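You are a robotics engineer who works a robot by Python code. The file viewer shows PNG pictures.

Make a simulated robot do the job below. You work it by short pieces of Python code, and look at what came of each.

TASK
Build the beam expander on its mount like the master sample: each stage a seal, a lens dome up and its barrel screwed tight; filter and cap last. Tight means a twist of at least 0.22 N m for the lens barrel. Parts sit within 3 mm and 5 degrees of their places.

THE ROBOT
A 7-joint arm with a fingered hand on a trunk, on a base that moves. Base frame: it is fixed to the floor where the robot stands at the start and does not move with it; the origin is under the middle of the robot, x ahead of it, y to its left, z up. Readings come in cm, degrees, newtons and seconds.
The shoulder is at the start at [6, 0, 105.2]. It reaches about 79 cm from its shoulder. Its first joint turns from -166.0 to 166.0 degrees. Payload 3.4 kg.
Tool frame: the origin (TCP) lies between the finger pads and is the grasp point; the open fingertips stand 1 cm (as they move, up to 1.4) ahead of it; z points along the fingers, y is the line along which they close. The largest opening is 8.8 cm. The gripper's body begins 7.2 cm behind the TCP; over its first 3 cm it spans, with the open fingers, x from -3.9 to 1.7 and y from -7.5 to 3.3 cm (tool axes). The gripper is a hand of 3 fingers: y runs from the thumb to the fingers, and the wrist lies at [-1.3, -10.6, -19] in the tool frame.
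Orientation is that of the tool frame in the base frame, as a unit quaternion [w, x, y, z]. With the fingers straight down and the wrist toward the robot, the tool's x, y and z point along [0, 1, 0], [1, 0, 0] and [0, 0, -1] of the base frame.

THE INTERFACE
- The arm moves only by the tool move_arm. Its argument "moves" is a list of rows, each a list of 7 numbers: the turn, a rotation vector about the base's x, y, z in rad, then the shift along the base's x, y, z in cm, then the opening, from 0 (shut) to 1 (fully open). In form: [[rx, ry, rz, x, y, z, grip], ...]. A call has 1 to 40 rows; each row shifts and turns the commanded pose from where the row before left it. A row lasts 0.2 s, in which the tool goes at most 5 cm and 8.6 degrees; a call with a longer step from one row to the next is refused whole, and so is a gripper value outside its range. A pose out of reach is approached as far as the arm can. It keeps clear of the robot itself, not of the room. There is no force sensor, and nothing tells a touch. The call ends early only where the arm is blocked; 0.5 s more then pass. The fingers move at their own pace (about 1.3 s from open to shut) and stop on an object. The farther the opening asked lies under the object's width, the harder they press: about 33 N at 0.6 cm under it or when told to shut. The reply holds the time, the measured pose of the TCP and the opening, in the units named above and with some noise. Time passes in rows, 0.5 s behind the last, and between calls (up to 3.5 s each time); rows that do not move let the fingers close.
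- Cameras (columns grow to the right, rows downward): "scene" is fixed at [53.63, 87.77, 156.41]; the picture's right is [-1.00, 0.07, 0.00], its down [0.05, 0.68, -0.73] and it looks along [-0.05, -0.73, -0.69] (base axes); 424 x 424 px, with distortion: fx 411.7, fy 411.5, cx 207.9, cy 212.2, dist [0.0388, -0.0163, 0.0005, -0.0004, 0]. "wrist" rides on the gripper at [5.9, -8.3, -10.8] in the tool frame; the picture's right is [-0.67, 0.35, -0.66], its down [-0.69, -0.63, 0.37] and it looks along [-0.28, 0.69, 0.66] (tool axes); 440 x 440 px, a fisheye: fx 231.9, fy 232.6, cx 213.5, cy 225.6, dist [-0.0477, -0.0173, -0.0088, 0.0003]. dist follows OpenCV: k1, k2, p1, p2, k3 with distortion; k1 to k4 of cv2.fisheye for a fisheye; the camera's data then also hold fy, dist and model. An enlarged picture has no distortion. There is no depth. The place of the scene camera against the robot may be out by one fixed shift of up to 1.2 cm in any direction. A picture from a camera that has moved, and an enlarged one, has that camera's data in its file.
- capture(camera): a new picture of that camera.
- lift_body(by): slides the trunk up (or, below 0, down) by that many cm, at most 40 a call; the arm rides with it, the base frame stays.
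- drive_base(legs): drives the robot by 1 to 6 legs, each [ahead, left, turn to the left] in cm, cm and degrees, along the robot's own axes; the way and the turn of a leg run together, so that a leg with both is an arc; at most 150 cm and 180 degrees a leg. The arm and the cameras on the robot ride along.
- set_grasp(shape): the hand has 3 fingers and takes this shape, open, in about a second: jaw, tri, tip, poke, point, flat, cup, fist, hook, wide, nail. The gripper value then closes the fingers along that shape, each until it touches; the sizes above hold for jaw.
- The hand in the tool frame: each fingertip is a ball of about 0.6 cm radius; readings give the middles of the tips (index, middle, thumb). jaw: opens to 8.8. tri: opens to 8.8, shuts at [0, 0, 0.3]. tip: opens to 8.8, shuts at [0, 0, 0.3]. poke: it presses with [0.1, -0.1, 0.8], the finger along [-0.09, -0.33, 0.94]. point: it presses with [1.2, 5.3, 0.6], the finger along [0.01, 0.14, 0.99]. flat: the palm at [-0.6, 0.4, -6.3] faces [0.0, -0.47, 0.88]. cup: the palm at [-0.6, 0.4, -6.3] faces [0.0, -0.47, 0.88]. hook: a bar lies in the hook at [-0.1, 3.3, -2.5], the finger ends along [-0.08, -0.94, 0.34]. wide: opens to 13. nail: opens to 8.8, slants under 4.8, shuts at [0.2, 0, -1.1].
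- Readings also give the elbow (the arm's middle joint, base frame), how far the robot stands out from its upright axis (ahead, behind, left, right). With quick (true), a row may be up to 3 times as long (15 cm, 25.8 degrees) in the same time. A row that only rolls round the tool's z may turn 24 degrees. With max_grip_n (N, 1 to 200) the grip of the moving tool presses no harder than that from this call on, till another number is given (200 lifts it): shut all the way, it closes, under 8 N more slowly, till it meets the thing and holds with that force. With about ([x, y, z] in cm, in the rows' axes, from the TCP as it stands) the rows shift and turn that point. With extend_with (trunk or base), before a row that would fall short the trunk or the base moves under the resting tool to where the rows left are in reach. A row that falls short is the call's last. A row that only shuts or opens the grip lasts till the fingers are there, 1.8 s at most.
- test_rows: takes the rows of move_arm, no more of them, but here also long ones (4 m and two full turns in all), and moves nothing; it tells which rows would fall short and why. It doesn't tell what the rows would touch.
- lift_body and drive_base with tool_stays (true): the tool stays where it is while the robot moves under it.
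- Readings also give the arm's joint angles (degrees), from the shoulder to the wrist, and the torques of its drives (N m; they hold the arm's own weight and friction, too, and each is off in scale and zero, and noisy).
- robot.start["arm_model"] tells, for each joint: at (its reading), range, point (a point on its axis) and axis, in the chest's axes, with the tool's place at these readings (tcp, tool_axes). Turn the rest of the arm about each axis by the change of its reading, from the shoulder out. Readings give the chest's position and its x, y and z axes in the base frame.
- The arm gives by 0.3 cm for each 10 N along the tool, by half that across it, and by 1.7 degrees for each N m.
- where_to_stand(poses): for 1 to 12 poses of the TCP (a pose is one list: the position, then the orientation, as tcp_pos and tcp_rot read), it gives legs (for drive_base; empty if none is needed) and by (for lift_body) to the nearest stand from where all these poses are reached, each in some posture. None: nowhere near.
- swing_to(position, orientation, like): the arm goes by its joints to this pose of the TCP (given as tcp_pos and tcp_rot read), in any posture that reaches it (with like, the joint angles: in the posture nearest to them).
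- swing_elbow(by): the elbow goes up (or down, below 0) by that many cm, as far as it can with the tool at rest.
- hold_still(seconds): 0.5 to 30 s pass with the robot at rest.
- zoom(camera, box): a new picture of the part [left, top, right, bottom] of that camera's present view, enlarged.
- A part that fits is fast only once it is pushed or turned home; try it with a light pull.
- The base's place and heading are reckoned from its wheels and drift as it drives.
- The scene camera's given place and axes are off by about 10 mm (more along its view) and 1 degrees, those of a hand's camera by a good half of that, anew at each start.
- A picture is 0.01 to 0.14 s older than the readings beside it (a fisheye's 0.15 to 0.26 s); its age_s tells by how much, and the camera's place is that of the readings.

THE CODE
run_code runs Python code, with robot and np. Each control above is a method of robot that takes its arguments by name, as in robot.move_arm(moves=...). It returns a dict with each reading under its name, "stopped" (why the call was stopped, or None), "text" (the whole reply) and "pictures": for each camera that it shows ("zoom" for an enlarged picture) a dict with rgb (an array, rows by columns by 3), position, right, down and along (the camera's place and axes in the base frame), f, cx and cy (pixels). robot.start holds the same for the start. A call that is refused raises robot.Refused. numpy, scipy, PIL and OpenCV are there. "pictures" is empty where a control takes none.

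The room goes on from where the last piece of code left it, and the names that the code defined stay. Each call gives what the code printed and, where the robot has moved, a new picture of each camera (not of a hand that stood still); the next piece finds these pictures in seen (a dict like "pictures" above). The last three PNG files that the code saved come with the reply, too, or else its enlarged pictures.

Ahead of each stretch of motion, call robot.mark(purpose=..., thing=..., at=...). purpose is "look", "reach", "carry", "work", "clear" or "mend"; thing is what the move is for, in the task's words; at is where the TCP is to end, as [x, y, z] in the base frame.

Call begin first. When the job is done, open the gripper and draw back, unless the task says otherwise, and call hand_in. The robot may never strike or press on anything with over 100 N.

Request:
begin()

```text
The code runs in /workdir/runs/start0.
time: 0.0
tcp_pos: [26.16, 37.22, 117.23]
tcp_rot: [0.001, 0.707, 0.707, -0.001]
gripper_width: 8.77
shape: jaw
fingertips: [[0.53, 4.91, 0.15], [-0.91, 5.07, 0.29], [0.02, -5.06, 0.13]]
joint angles: [-86.4, 6.5, -12.7, 79.9, -34.2, 83.4, 74.7]
joint torques: [0.3, -4.79, -1.12, -5.49, -0.56, -0.15, 0.01]
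elbow: [7.15, 6.06, 130.88]
trunk travel left (down, up): [-52.5, 6.5]
robot x, y, heading: [-0.34, -0.2, 0.1]
stands out: [32.5, 24.5, 44.9, 23.6]
chest position: [-0.04, 0.07, 105.16]
chest axes: [[1.0, 0.0, 0.0007], [0.0, 1.0, -0.0011], [-0.0007, 0.0011, 1.0]]
at 0 s; pictures: scene, wrist
```

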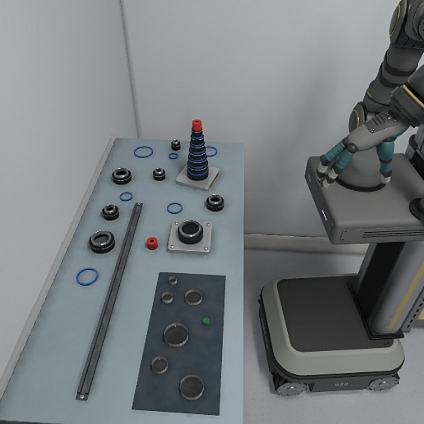

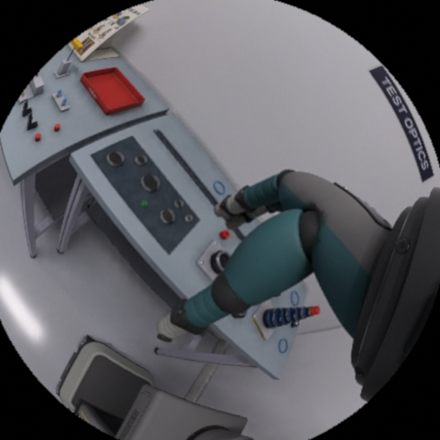

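```python
print(robot.start.keys())
print(robot.start['text'])
print(robot.start['arm_model'])
for k,p in robot.start['pictures'].items():
    print(k,{a:b for a,b in p.items() if a!='rgb'})
from PIL import Image
def zs(cam,box,name):
    r=robot.zoom(camera=cam,box=box)
    p=r['pictures']['zoom']
    Image.fromarray(p['rgb']).save(name)
    return p
z1=zs('scene',[160,110,240,190],'z1.png')
z2=zs('scene',[140,185,240,285],'z2.png')
z3=zs('scene',[110,265,260,415],'z3.png')
print({a:b for a,b in z1.items() if a!='rgb'},z1['rgb'].shape)
```

```text
dict_keys(['stopped', 'text', 'time', 'tcp_pos', 'tcp_rot', 'gripper_width', 'shape', 'fingertips', 'joint angles', 'joint torques', 'elbow', 'trunk travel left (down, up)', 'robot x, y, heading', 'stands out', 'chest position', 'chest axes', 'pictures', 'arm_model'])
time: 0.0
tcp_pos: [26.16, 37.22, 117.23]
tcp_rot: [0.001, 0.707, 0.707, -0.001]
gripper_width: 8.77
shape: jaw
fingertips: [[0.53, 4.91, 0.15], [-0.91, 5.07, 0.29], [0.02, -5.06, 0.13]]
joint angles: [-86.4, 6.5, -12.7, 79.9, -34.2, 83.4, 74.7]
joint torques: [0.3, -4.79, -1.12, -5.49, -0.56, -0.15, 0.01]
elbow: [7.15, 6.06, 130.88]
trunk travel left (down, up): [-52.5, 6.5]
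robot x, y, heading: [-0.34, -0.2, 0.1]
stands out: [32.5, 24.5, 44.9, 23.6]
chest position: [-0.04, 0.07, 105.16]
chest axes: [[1.0, 0.0, 0.0007], [0.0, 1.0, -0.0011], [-0.0007, 0.0011, 1.0]]
{'at': [-86.38, 6.48, -12.73, 79.9, -34.15, 83.41, 74.72], 'range': [[-164.0, 164.0], [-84.0, 118.0], [-147.0, 147.0], [2.0, 147.0], [-164.0, 164.0], [-115.0, 115.0], [-172.0, 172.0]], 'point': [[6.07, -0.1, -15.32], [6.08, -0.11, 0.03], [6.14, 0.76, 7.79], [7.25, 6.06, 25.53], [9.87, 15.39, 29.61], [15.74, 35.63, 31.02], [19.95, 35.63, 25.43]], 'axis': [[-0.0007, 0.0011, -1.0], [-0.998, 0.0631, 0.0008], [0.0079, 0.1116, 0.9937], [-0.9597, 0.2801, -0.0239], [0.2781, 0.9582, 0.0667], [-0.7709, 0.264, -0.5797], [0.6012, 0.0009, -0.7991]], 'slides': [False, False, False, False, False, False, False], 'tcp': [26.32, 36.92, 12.03], 'tool_axes': [[-0.0001, 1.0, 0.0011], [1.0, 0.0001, -0.0007], [-0.0007, 0.0011, -1.0]]}
scene {'position': array([ 53.63,  87.77, 156.41]), 'right': array([-0.9976,  0.0686,  0.    ]), 'down': array([ 0.047 ,  0.6838, -0.7281]), 'along': array([-0.0499, -0.7264, -0.6854]), 'f': 411.7, 'cx': 207.9, 'cy': 212.2, 'fy': 411.5, 'dist': array([ 0.0388, -0.0163,  0.0005, -0.0004,  0.    ]), 'model': 'radial', 'age_s': 0.051}
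wrist {'position': array([ 17.91,  43.15, 127.96]), 'right': array([ 0.3465, -0.6709,  0.6556]), 'down': array([-0.6307, -0.684 , -0.3666]), 'along': array([ 0.6944, -0.2864, -0.6602]), 'f': 231.9, 'cx': 213.5, 'cy': 225.6, 'fy': 232.6, 'dist': array([-0.0477, -0.0173, -0.0088,  0.0003]), 'model': 'fisheye', 'age_s': 0.231}
{'position': array([ 53.63,  87.77, 156.41]), 'right': array([-0.9976,  0.0686,  0.    ]), 'down': array([ 0.047 ,  0.6838, -0.7281]), 'along': array([-0.0499, -0.7264, -0.6854]), 'f': 2184.4, 'cx': 253.7, 'cy': 541.6, 'age_s': 0.051} (424, 424, 3)
at 0 s; pictures: z1.png, z2.png, z3.png
```

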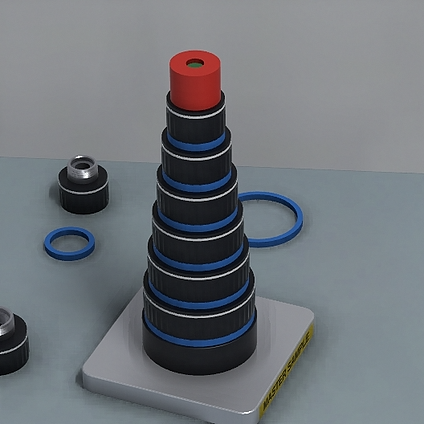

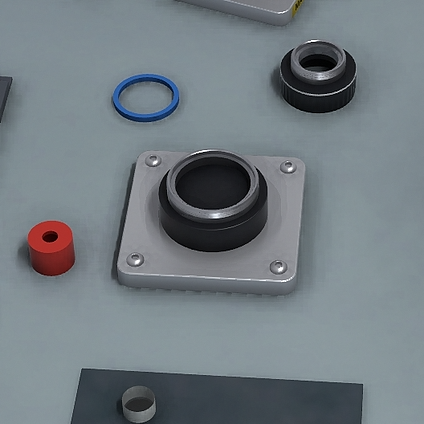

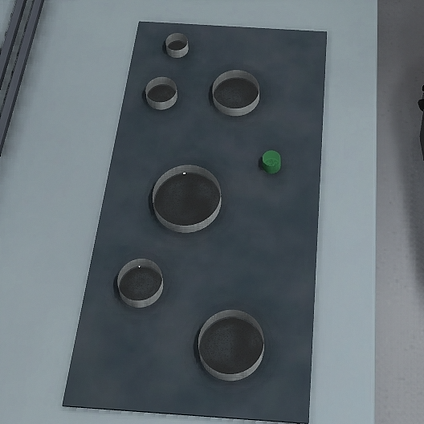

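```python
def big(p,name,s=2):
    im=Image.fromarray(p['rgb']); im=im.resize((im.width*s,im.height*s),Image.LANCZOS); im.save(name)
def zb(cam,box,name,s=2):
    r=robot.zoom(camera=cam,box=box)
    p=r['pictures']['zoom']; big(p,name,s); return p
za=zb('scene',[105,130,185,210],'za.png')
zc=zb('scene',[70,185,170,285],'zc.png')
zd=zb('scene',[160,115,235,190],'zd.png')
```

```text
at 0 s; pictures: za.png, zc.png, zd.png
```

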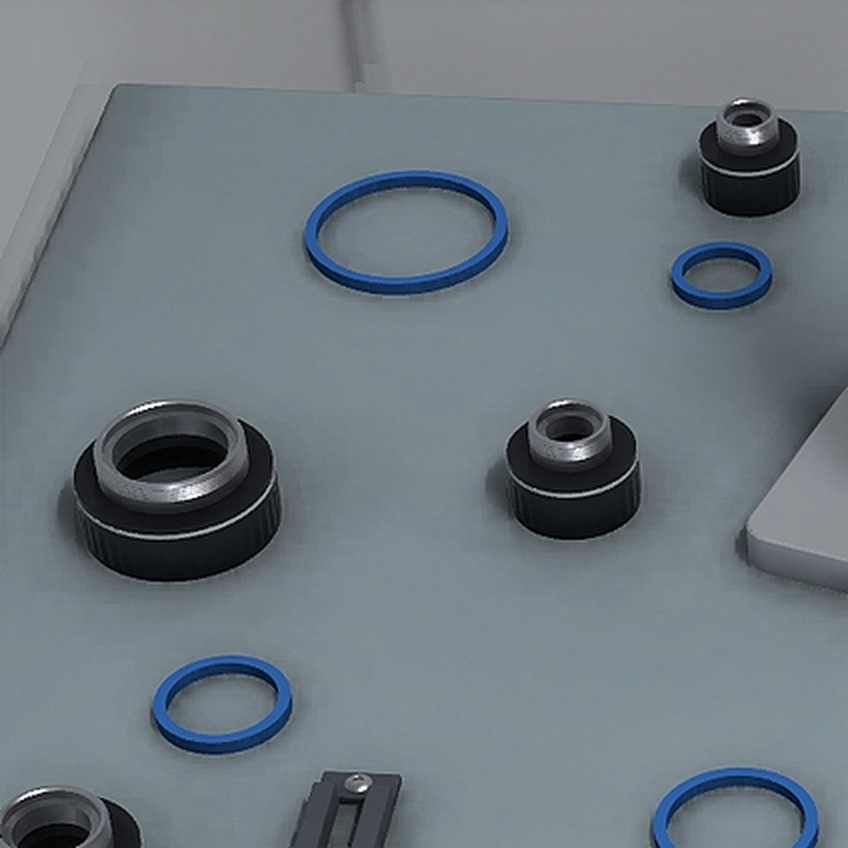

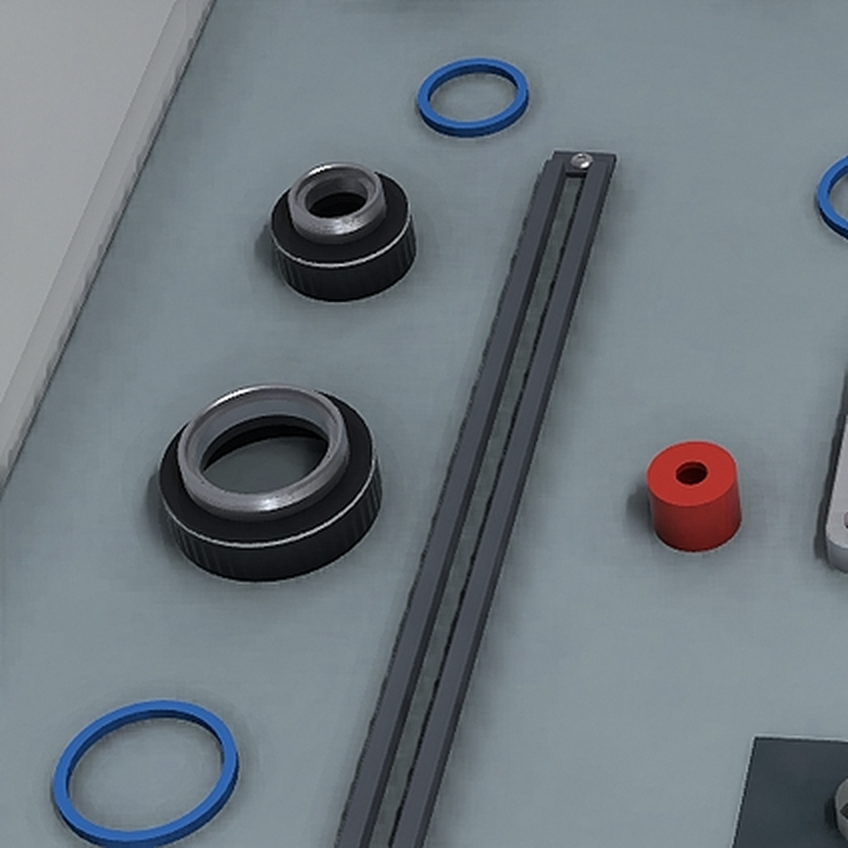

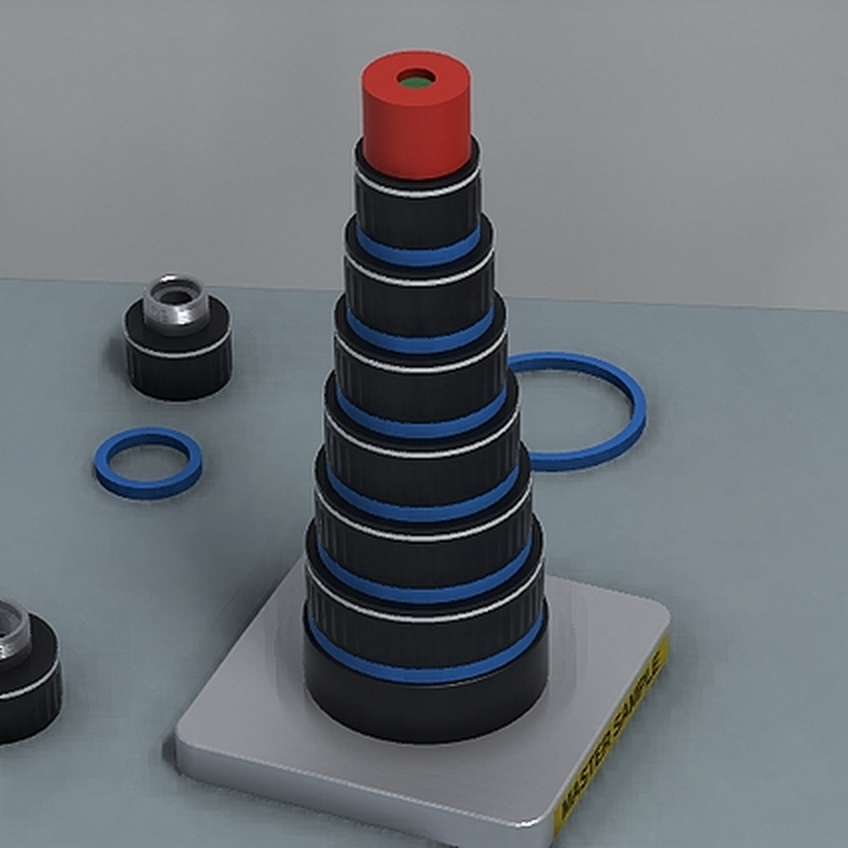

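```python
ze=zb('scene',[152,268,212,328],'ze.png')
zf=zb('scene',[140,315,205,380],'zf.png')
zg=zb('scene',[145,345,210,410],'zg.png')
```

```text
at 0 s; pictures: ze.png, zf.png, zg.png
```

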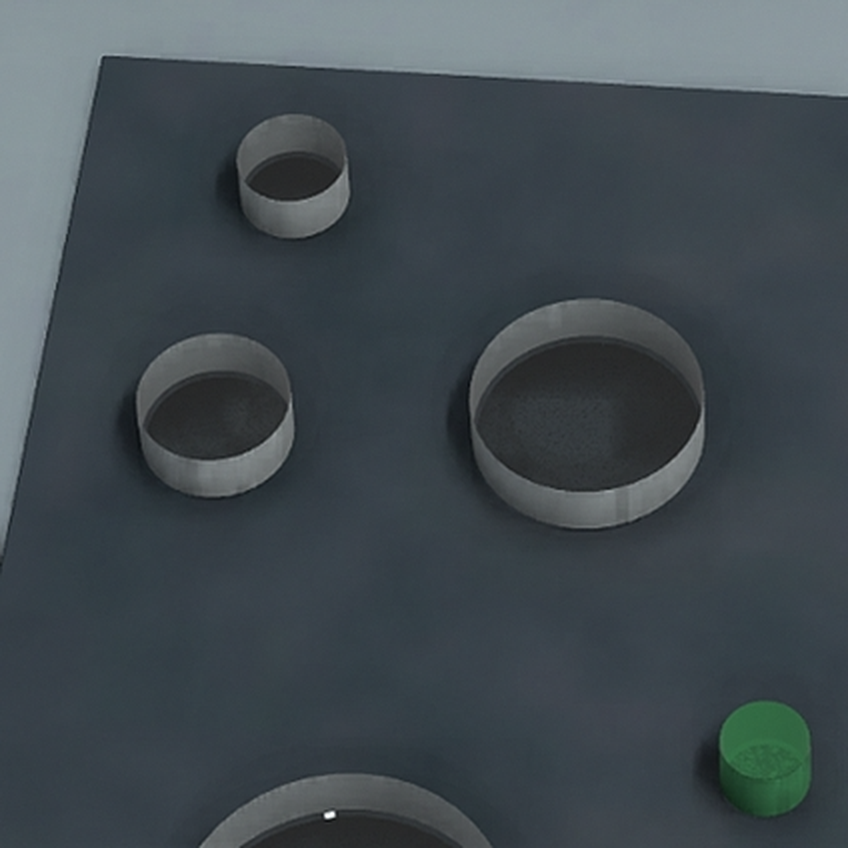

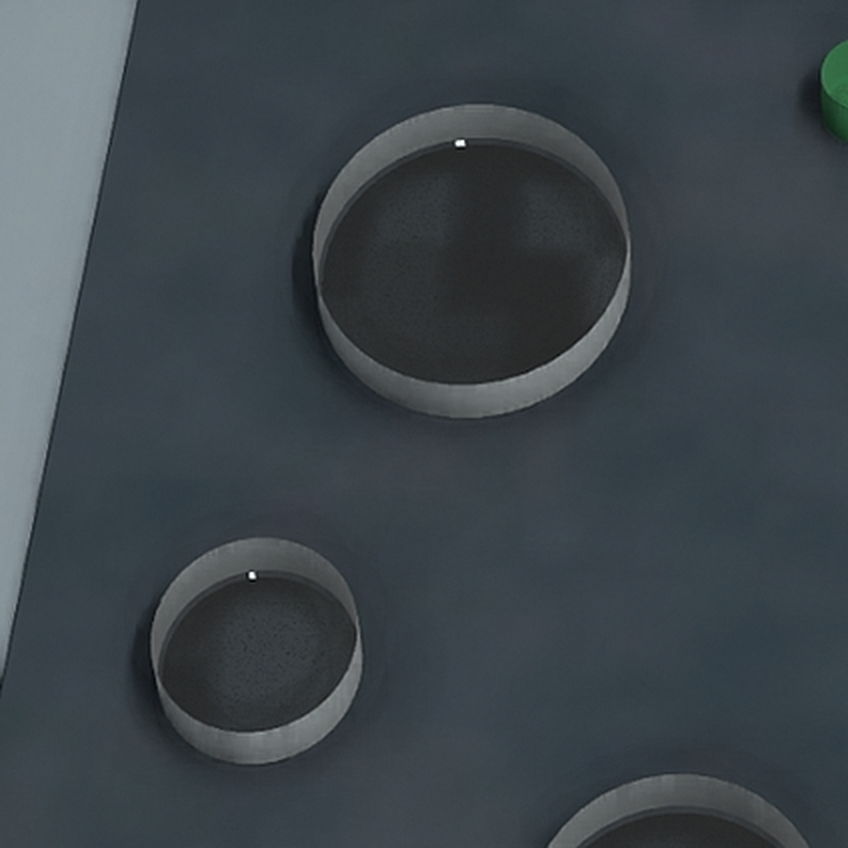

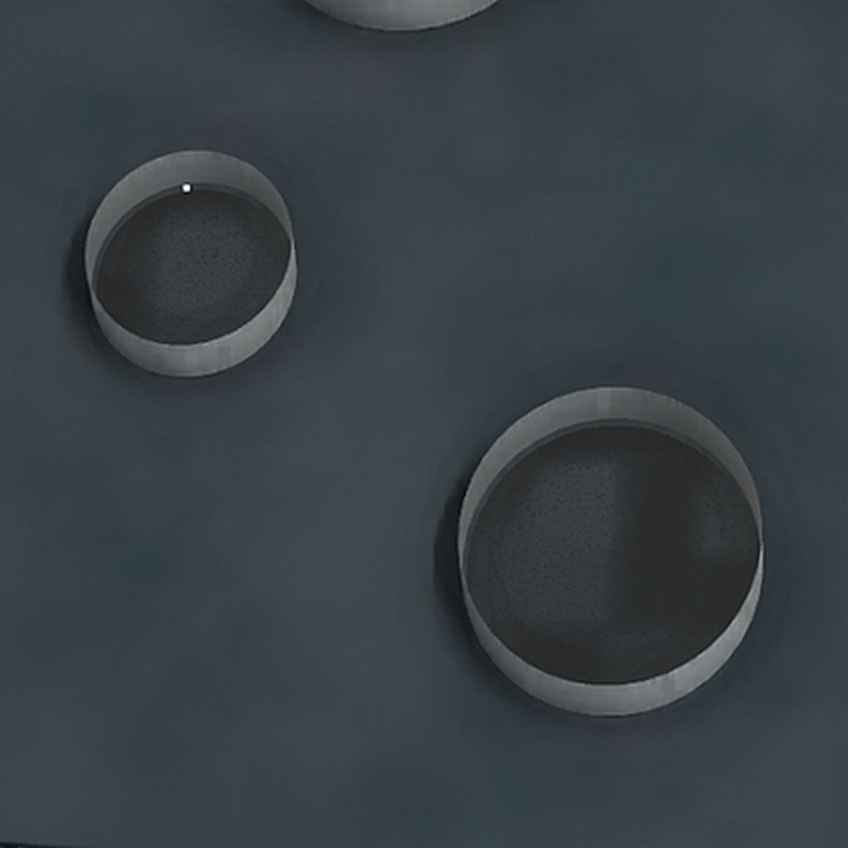

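```python
import cv2, pickle
from scipy.spatial.transform import Rotation as Rot
from scipy.optimize import least_squares
np.set_printoptions(precision=3,suppress=True,linewidth=160)
w1=zb('wrist',[85,130,195,240],'w1.png')
w2=zb('wrist',[170,175,270,275],'w2.png')
w3=zb('wrist',[235,270,335,370],'w3.png')
print({a:b for a,b in w1.items() if a!='rgb'},w1['rgb'].shape)
```

```text
{'position': array([ 17.91,  43.15, 127.96]), 'right': array([ 0.346, -0.671,  0.656]), 'down': array([-0.631, -0.684, -0.367]), 'along': array([ 0.694, -0.286, -0.66 ]), 'f': 719.3, 'cx': 497.2, 'cy': 378.9, 'age_s': 0.231} (440, 440, 3)
at 0 s; pictures: w1.png, w2.png, w3.png
```

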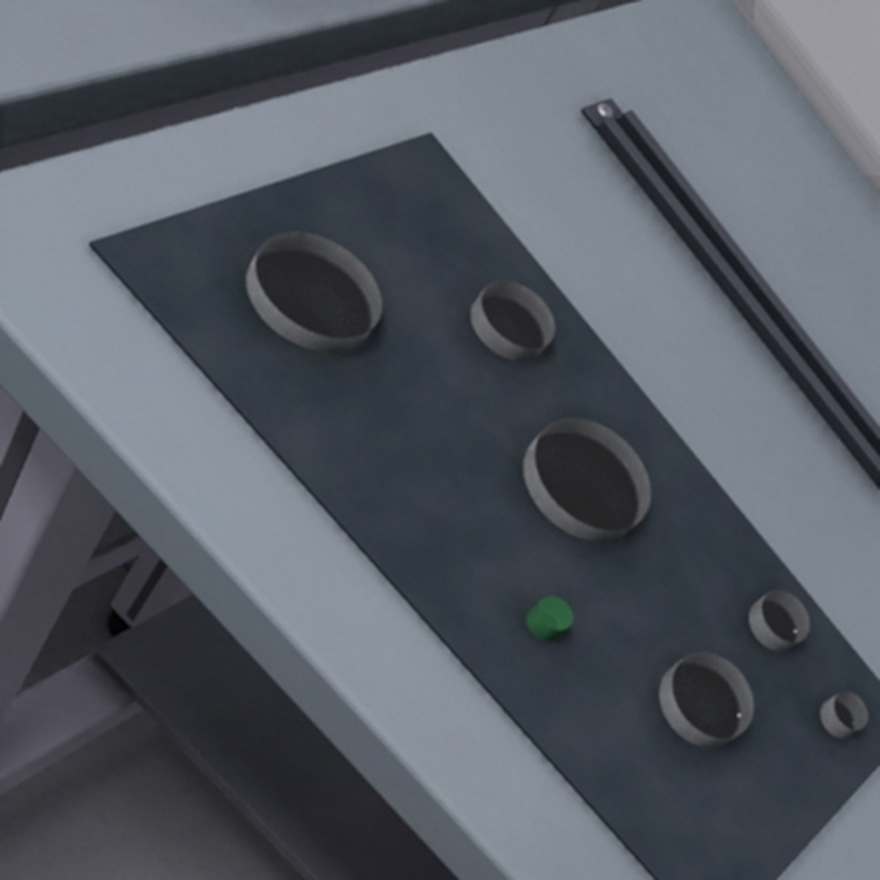

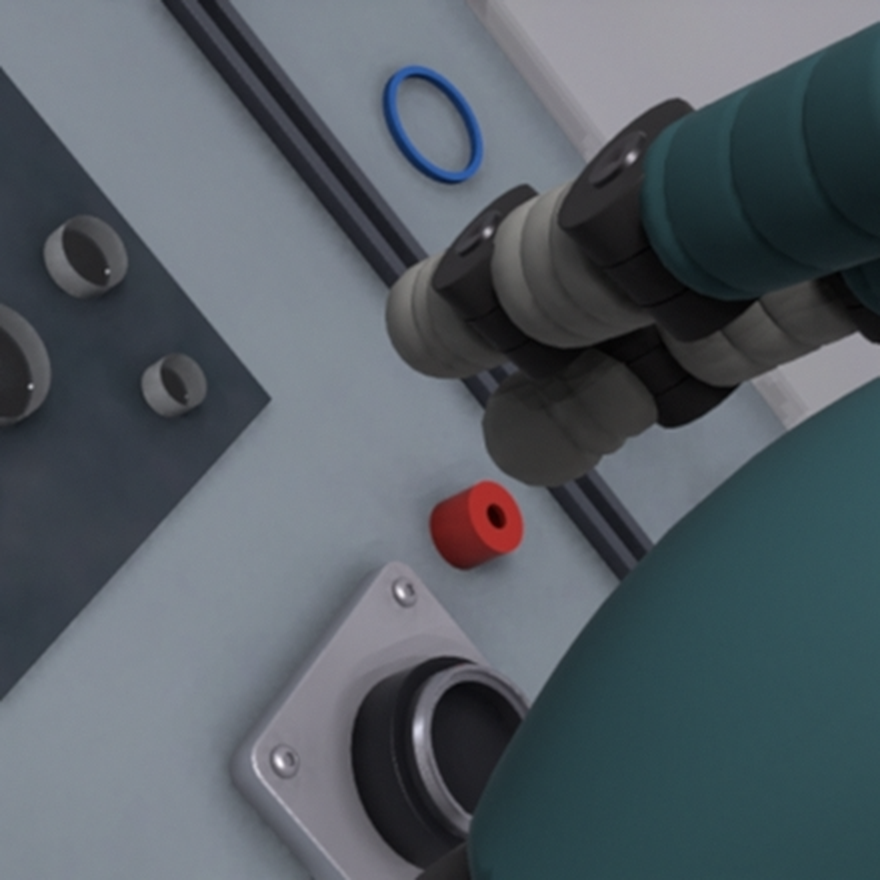

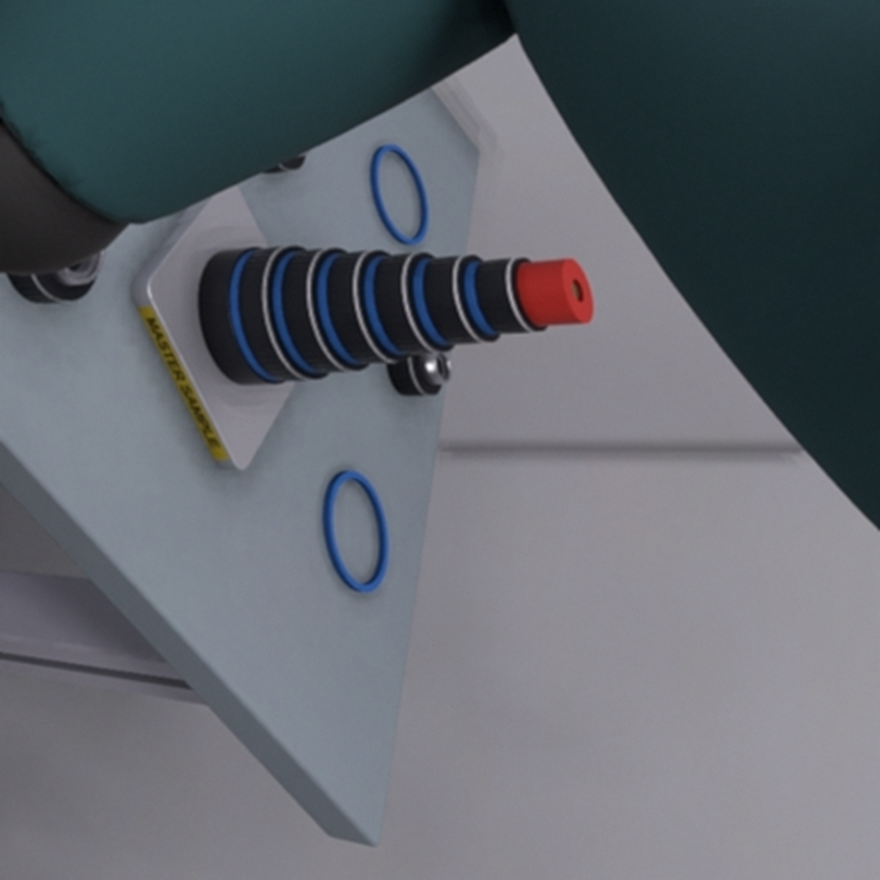

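```python
def Rc(p): return np.array([p['right'],p['down'],p['along']],float)
def ray(p,u,v,s=2):
    d=Rc(p).T@np.array([(u/s-p['cx'])/p['f'],(v/s-p['cy'])/p['f'],1.0]); return np.array(p['position'],float),d/np.linalg.norm(d)
def tri(rays):
    A=np.zeros((3,3));b=np.zeros(3)
    for o,d in rays:
        M=np.eye(3)-np.outer(d,d);A+=M;b+=M@o
    x=np.linalg.solve(A,b)
    return x,[np.linalg.norm(np.cross(x-o,d)) for o,d in rays]
def onz(r,z):
    o,d=r; return o+d*(z-o[2])/d[2]
print('mat far corner',tri([ray(ze,103,57),ray(w2,271,399)]))
print('mat c2',tri([ray(z3,63,405,1),ray(w1,431,133)]))
print('mat c3',tri([ray(z3,308,421,1),ray(w1,90,243)]))
print('cap',tri([ray(zc,691,472),ray(w2,497,516)]))
print('screw',tri([ray(z2,135,259,1),ray(w2,405,591)]))
print('screw',tri([ray(z2,279,266,1),ray(w2,285,760)]))
print('mastercap',tri([ray(zd,416,77),ray(w3,578,290)]))
print('filter',tri([ray(ze,765,758),ray(w1,550,618)]))
print('seal',tri([ray(za,406,232),ray(w3,399,194)]))
print('seal',tri([ray(zc,146,775),ray(w2,433,124)]))
```

```text
mat far corner (array([60.709, 29.135, 84.542]), [np.float64(0.7540183053014935), np.float64(0.754018305301491)])
mat c2 (array([64.551, 58.778, 85.203]), [np.float64(0.34229696277338345), np.float64(0.3422969627733938)])
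mat c3 (array([50.017, 60.692, 84.756]), [np.float64(0.1524706345352523), np.float64(0.1524706345352388)])
cap (array([62.425, 21.056, 86.353]), [np.float64(0.8640088276444586), np.float64(0.8640088276444563)])
screw (array([57.821, 22.431, 85.575]), [np.float64(0.8262450059767902), np.float64(0.8262450059767884)])
screw (array([49.994, 23.31 , 85.321]), [np.float64(0.7985744355232124), np.float64(0.7985744355232087)])
mastercap (array([ 50.022,  -4.603, 102.392]), [np.float64(1.1067622698000754), np.float64(1.1067622698000699)])
filter (array([51.199, 42.875, 84.93 ]), [np.float64(0.5244474896606791), np.float64(0.5244474896606727)])
seal (array([ 66.062, -17.715,  84.88 ]), [np.float64(1.1580492115057477), np.float64(1.1580492115057512)])
seal (array([76.233, 29.712, 85.14 ]), [np.float64(0.7870046075446058), np.float64(0.7870046075446211)])
at 0 s; pictures: none, as the robot has not moved
```

```python
h1=zb('scene',[305,115,405,215],'h1.png')
h2=zb('scene',[224,0,424,200],'h2.png')
h3=zb('scene',[224,200,424,400],'h3.png')
```

```text
at 0 s; pictures: h1.png, h2.png, h3.png
```

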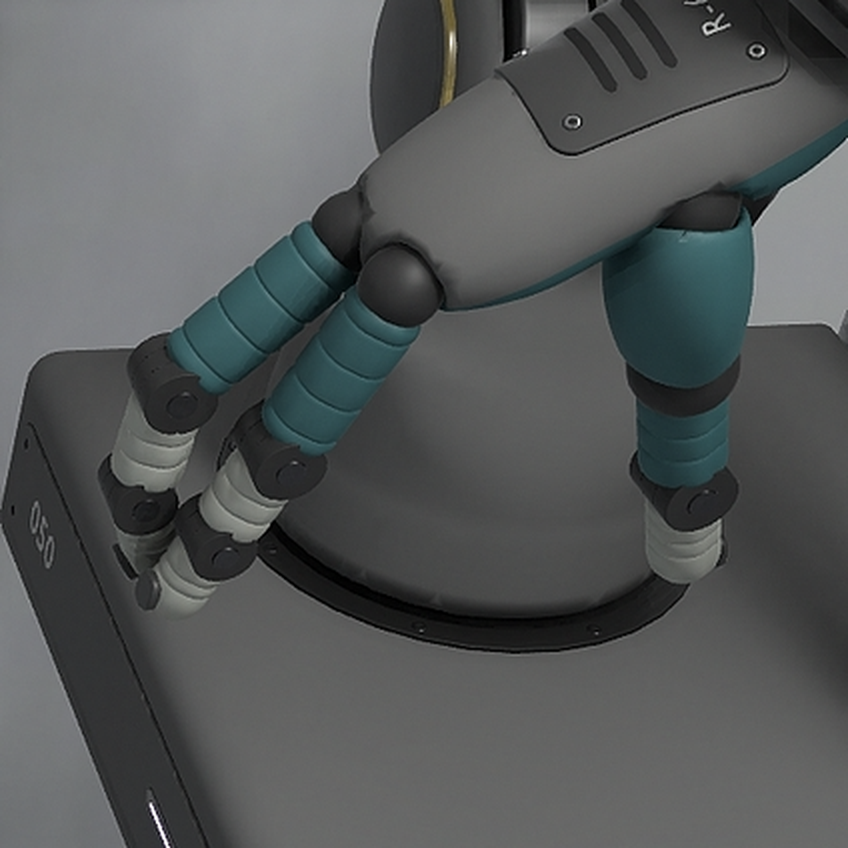

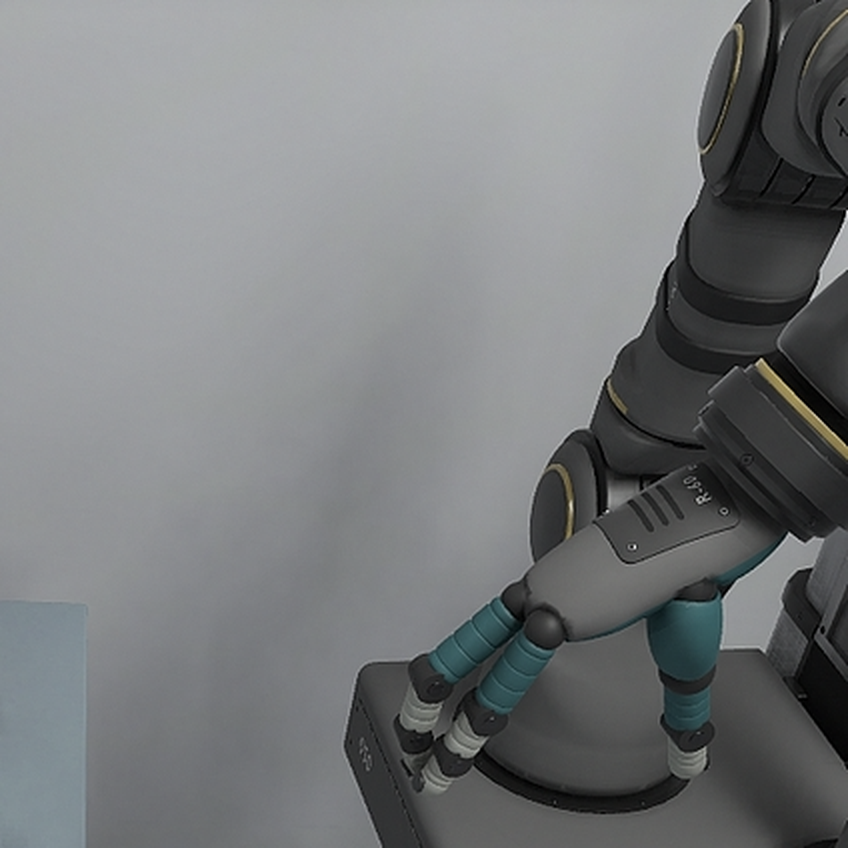

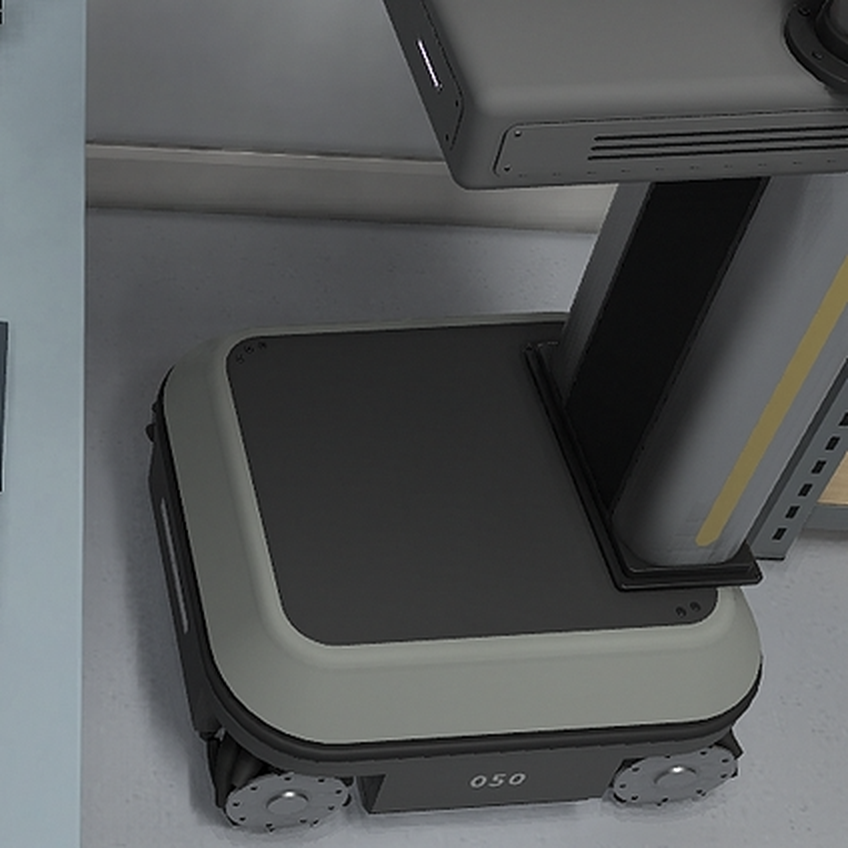

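```python
def zavg(cam,cx,cy,w,n=3):
    box=[int(round(cx-w/2)),int(round(cy-w/2))]; box+= [box[0]+w,box[1]+w]
    acc=0
    for i in range(n):
        p=robot.zoom(camera=cam,box=box)['pictures']['zoom']; acc=acc+p['rgb'].astype(np.float32)
    p=dict(p); p['rgb']=acc/n; p['cam']=cam; p['box']=box
    return p
px={'mount':(190,234),'master_lo':(198,170),'master_hi':(197,140),'cap':(152,243),
 'B1':(102,241),'B2':(121,176),'B3':(215,202),'B4':(110,212),'B5':(159,174),'B6':(175,145),
 'Sa':(143,152),'Sb':(208,151),'Sc':(87,277),'Sd':(175,208),'Se':(126,197),'Sf':(173,156),
 'La':(176,335),'Lb':(192,387),'Lc':(193,297),'Ld':(160,365),'Le':(167,298),'Lf':(173,281),'filter':(206,321)}
SZ={k:zavg('scene',*v,50) for k,v in px.items()}
pickle.dump(SZ,open('SZ.pkl','wb'))
def sheet(ps,name,cols=3,s=1,g=1.0):
    ims=[np.clip(255*(np.asarray(p['rgb'] if isinstance(p,dict) else p,float)/255)**g,0,255).astype(np.uint8) for p in ps]
    ims=[cv2.resize(i,None,fx=s,fy=s,interpolation=cv2.INTER_CUBIC) for i in ims]
    h=max(i.shape[0] for i in ims);w=max(i.shape[1] for i in ims)
    rows=(len(ims)+cols-1)//cols
    S=np.zeros((rows*h,cols*w,3),np.uint8)
    for n,i in enumerate(ims): S[(n//cols)*h:(n//cols)*h+i.shape[0],(n%cols)*w:(n%cols)*w+i.shape[1]]=i
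    Image.fromarray(S).save(name)
sheet([SZ[k] for k in ['B1','B2','B3','B4','B5','B6']],'a.png',g=0.7)
sheet([SZ[k] for k in ['mount','cap']],'b.png',2,2,g=0.7)
sheet([SZ[k] for k in ['Sa','Sb','Sc','Sd','Se','Sf']],'c.png')
```

```text
at 0 s; pictures: a.png, b.png, c.png
```

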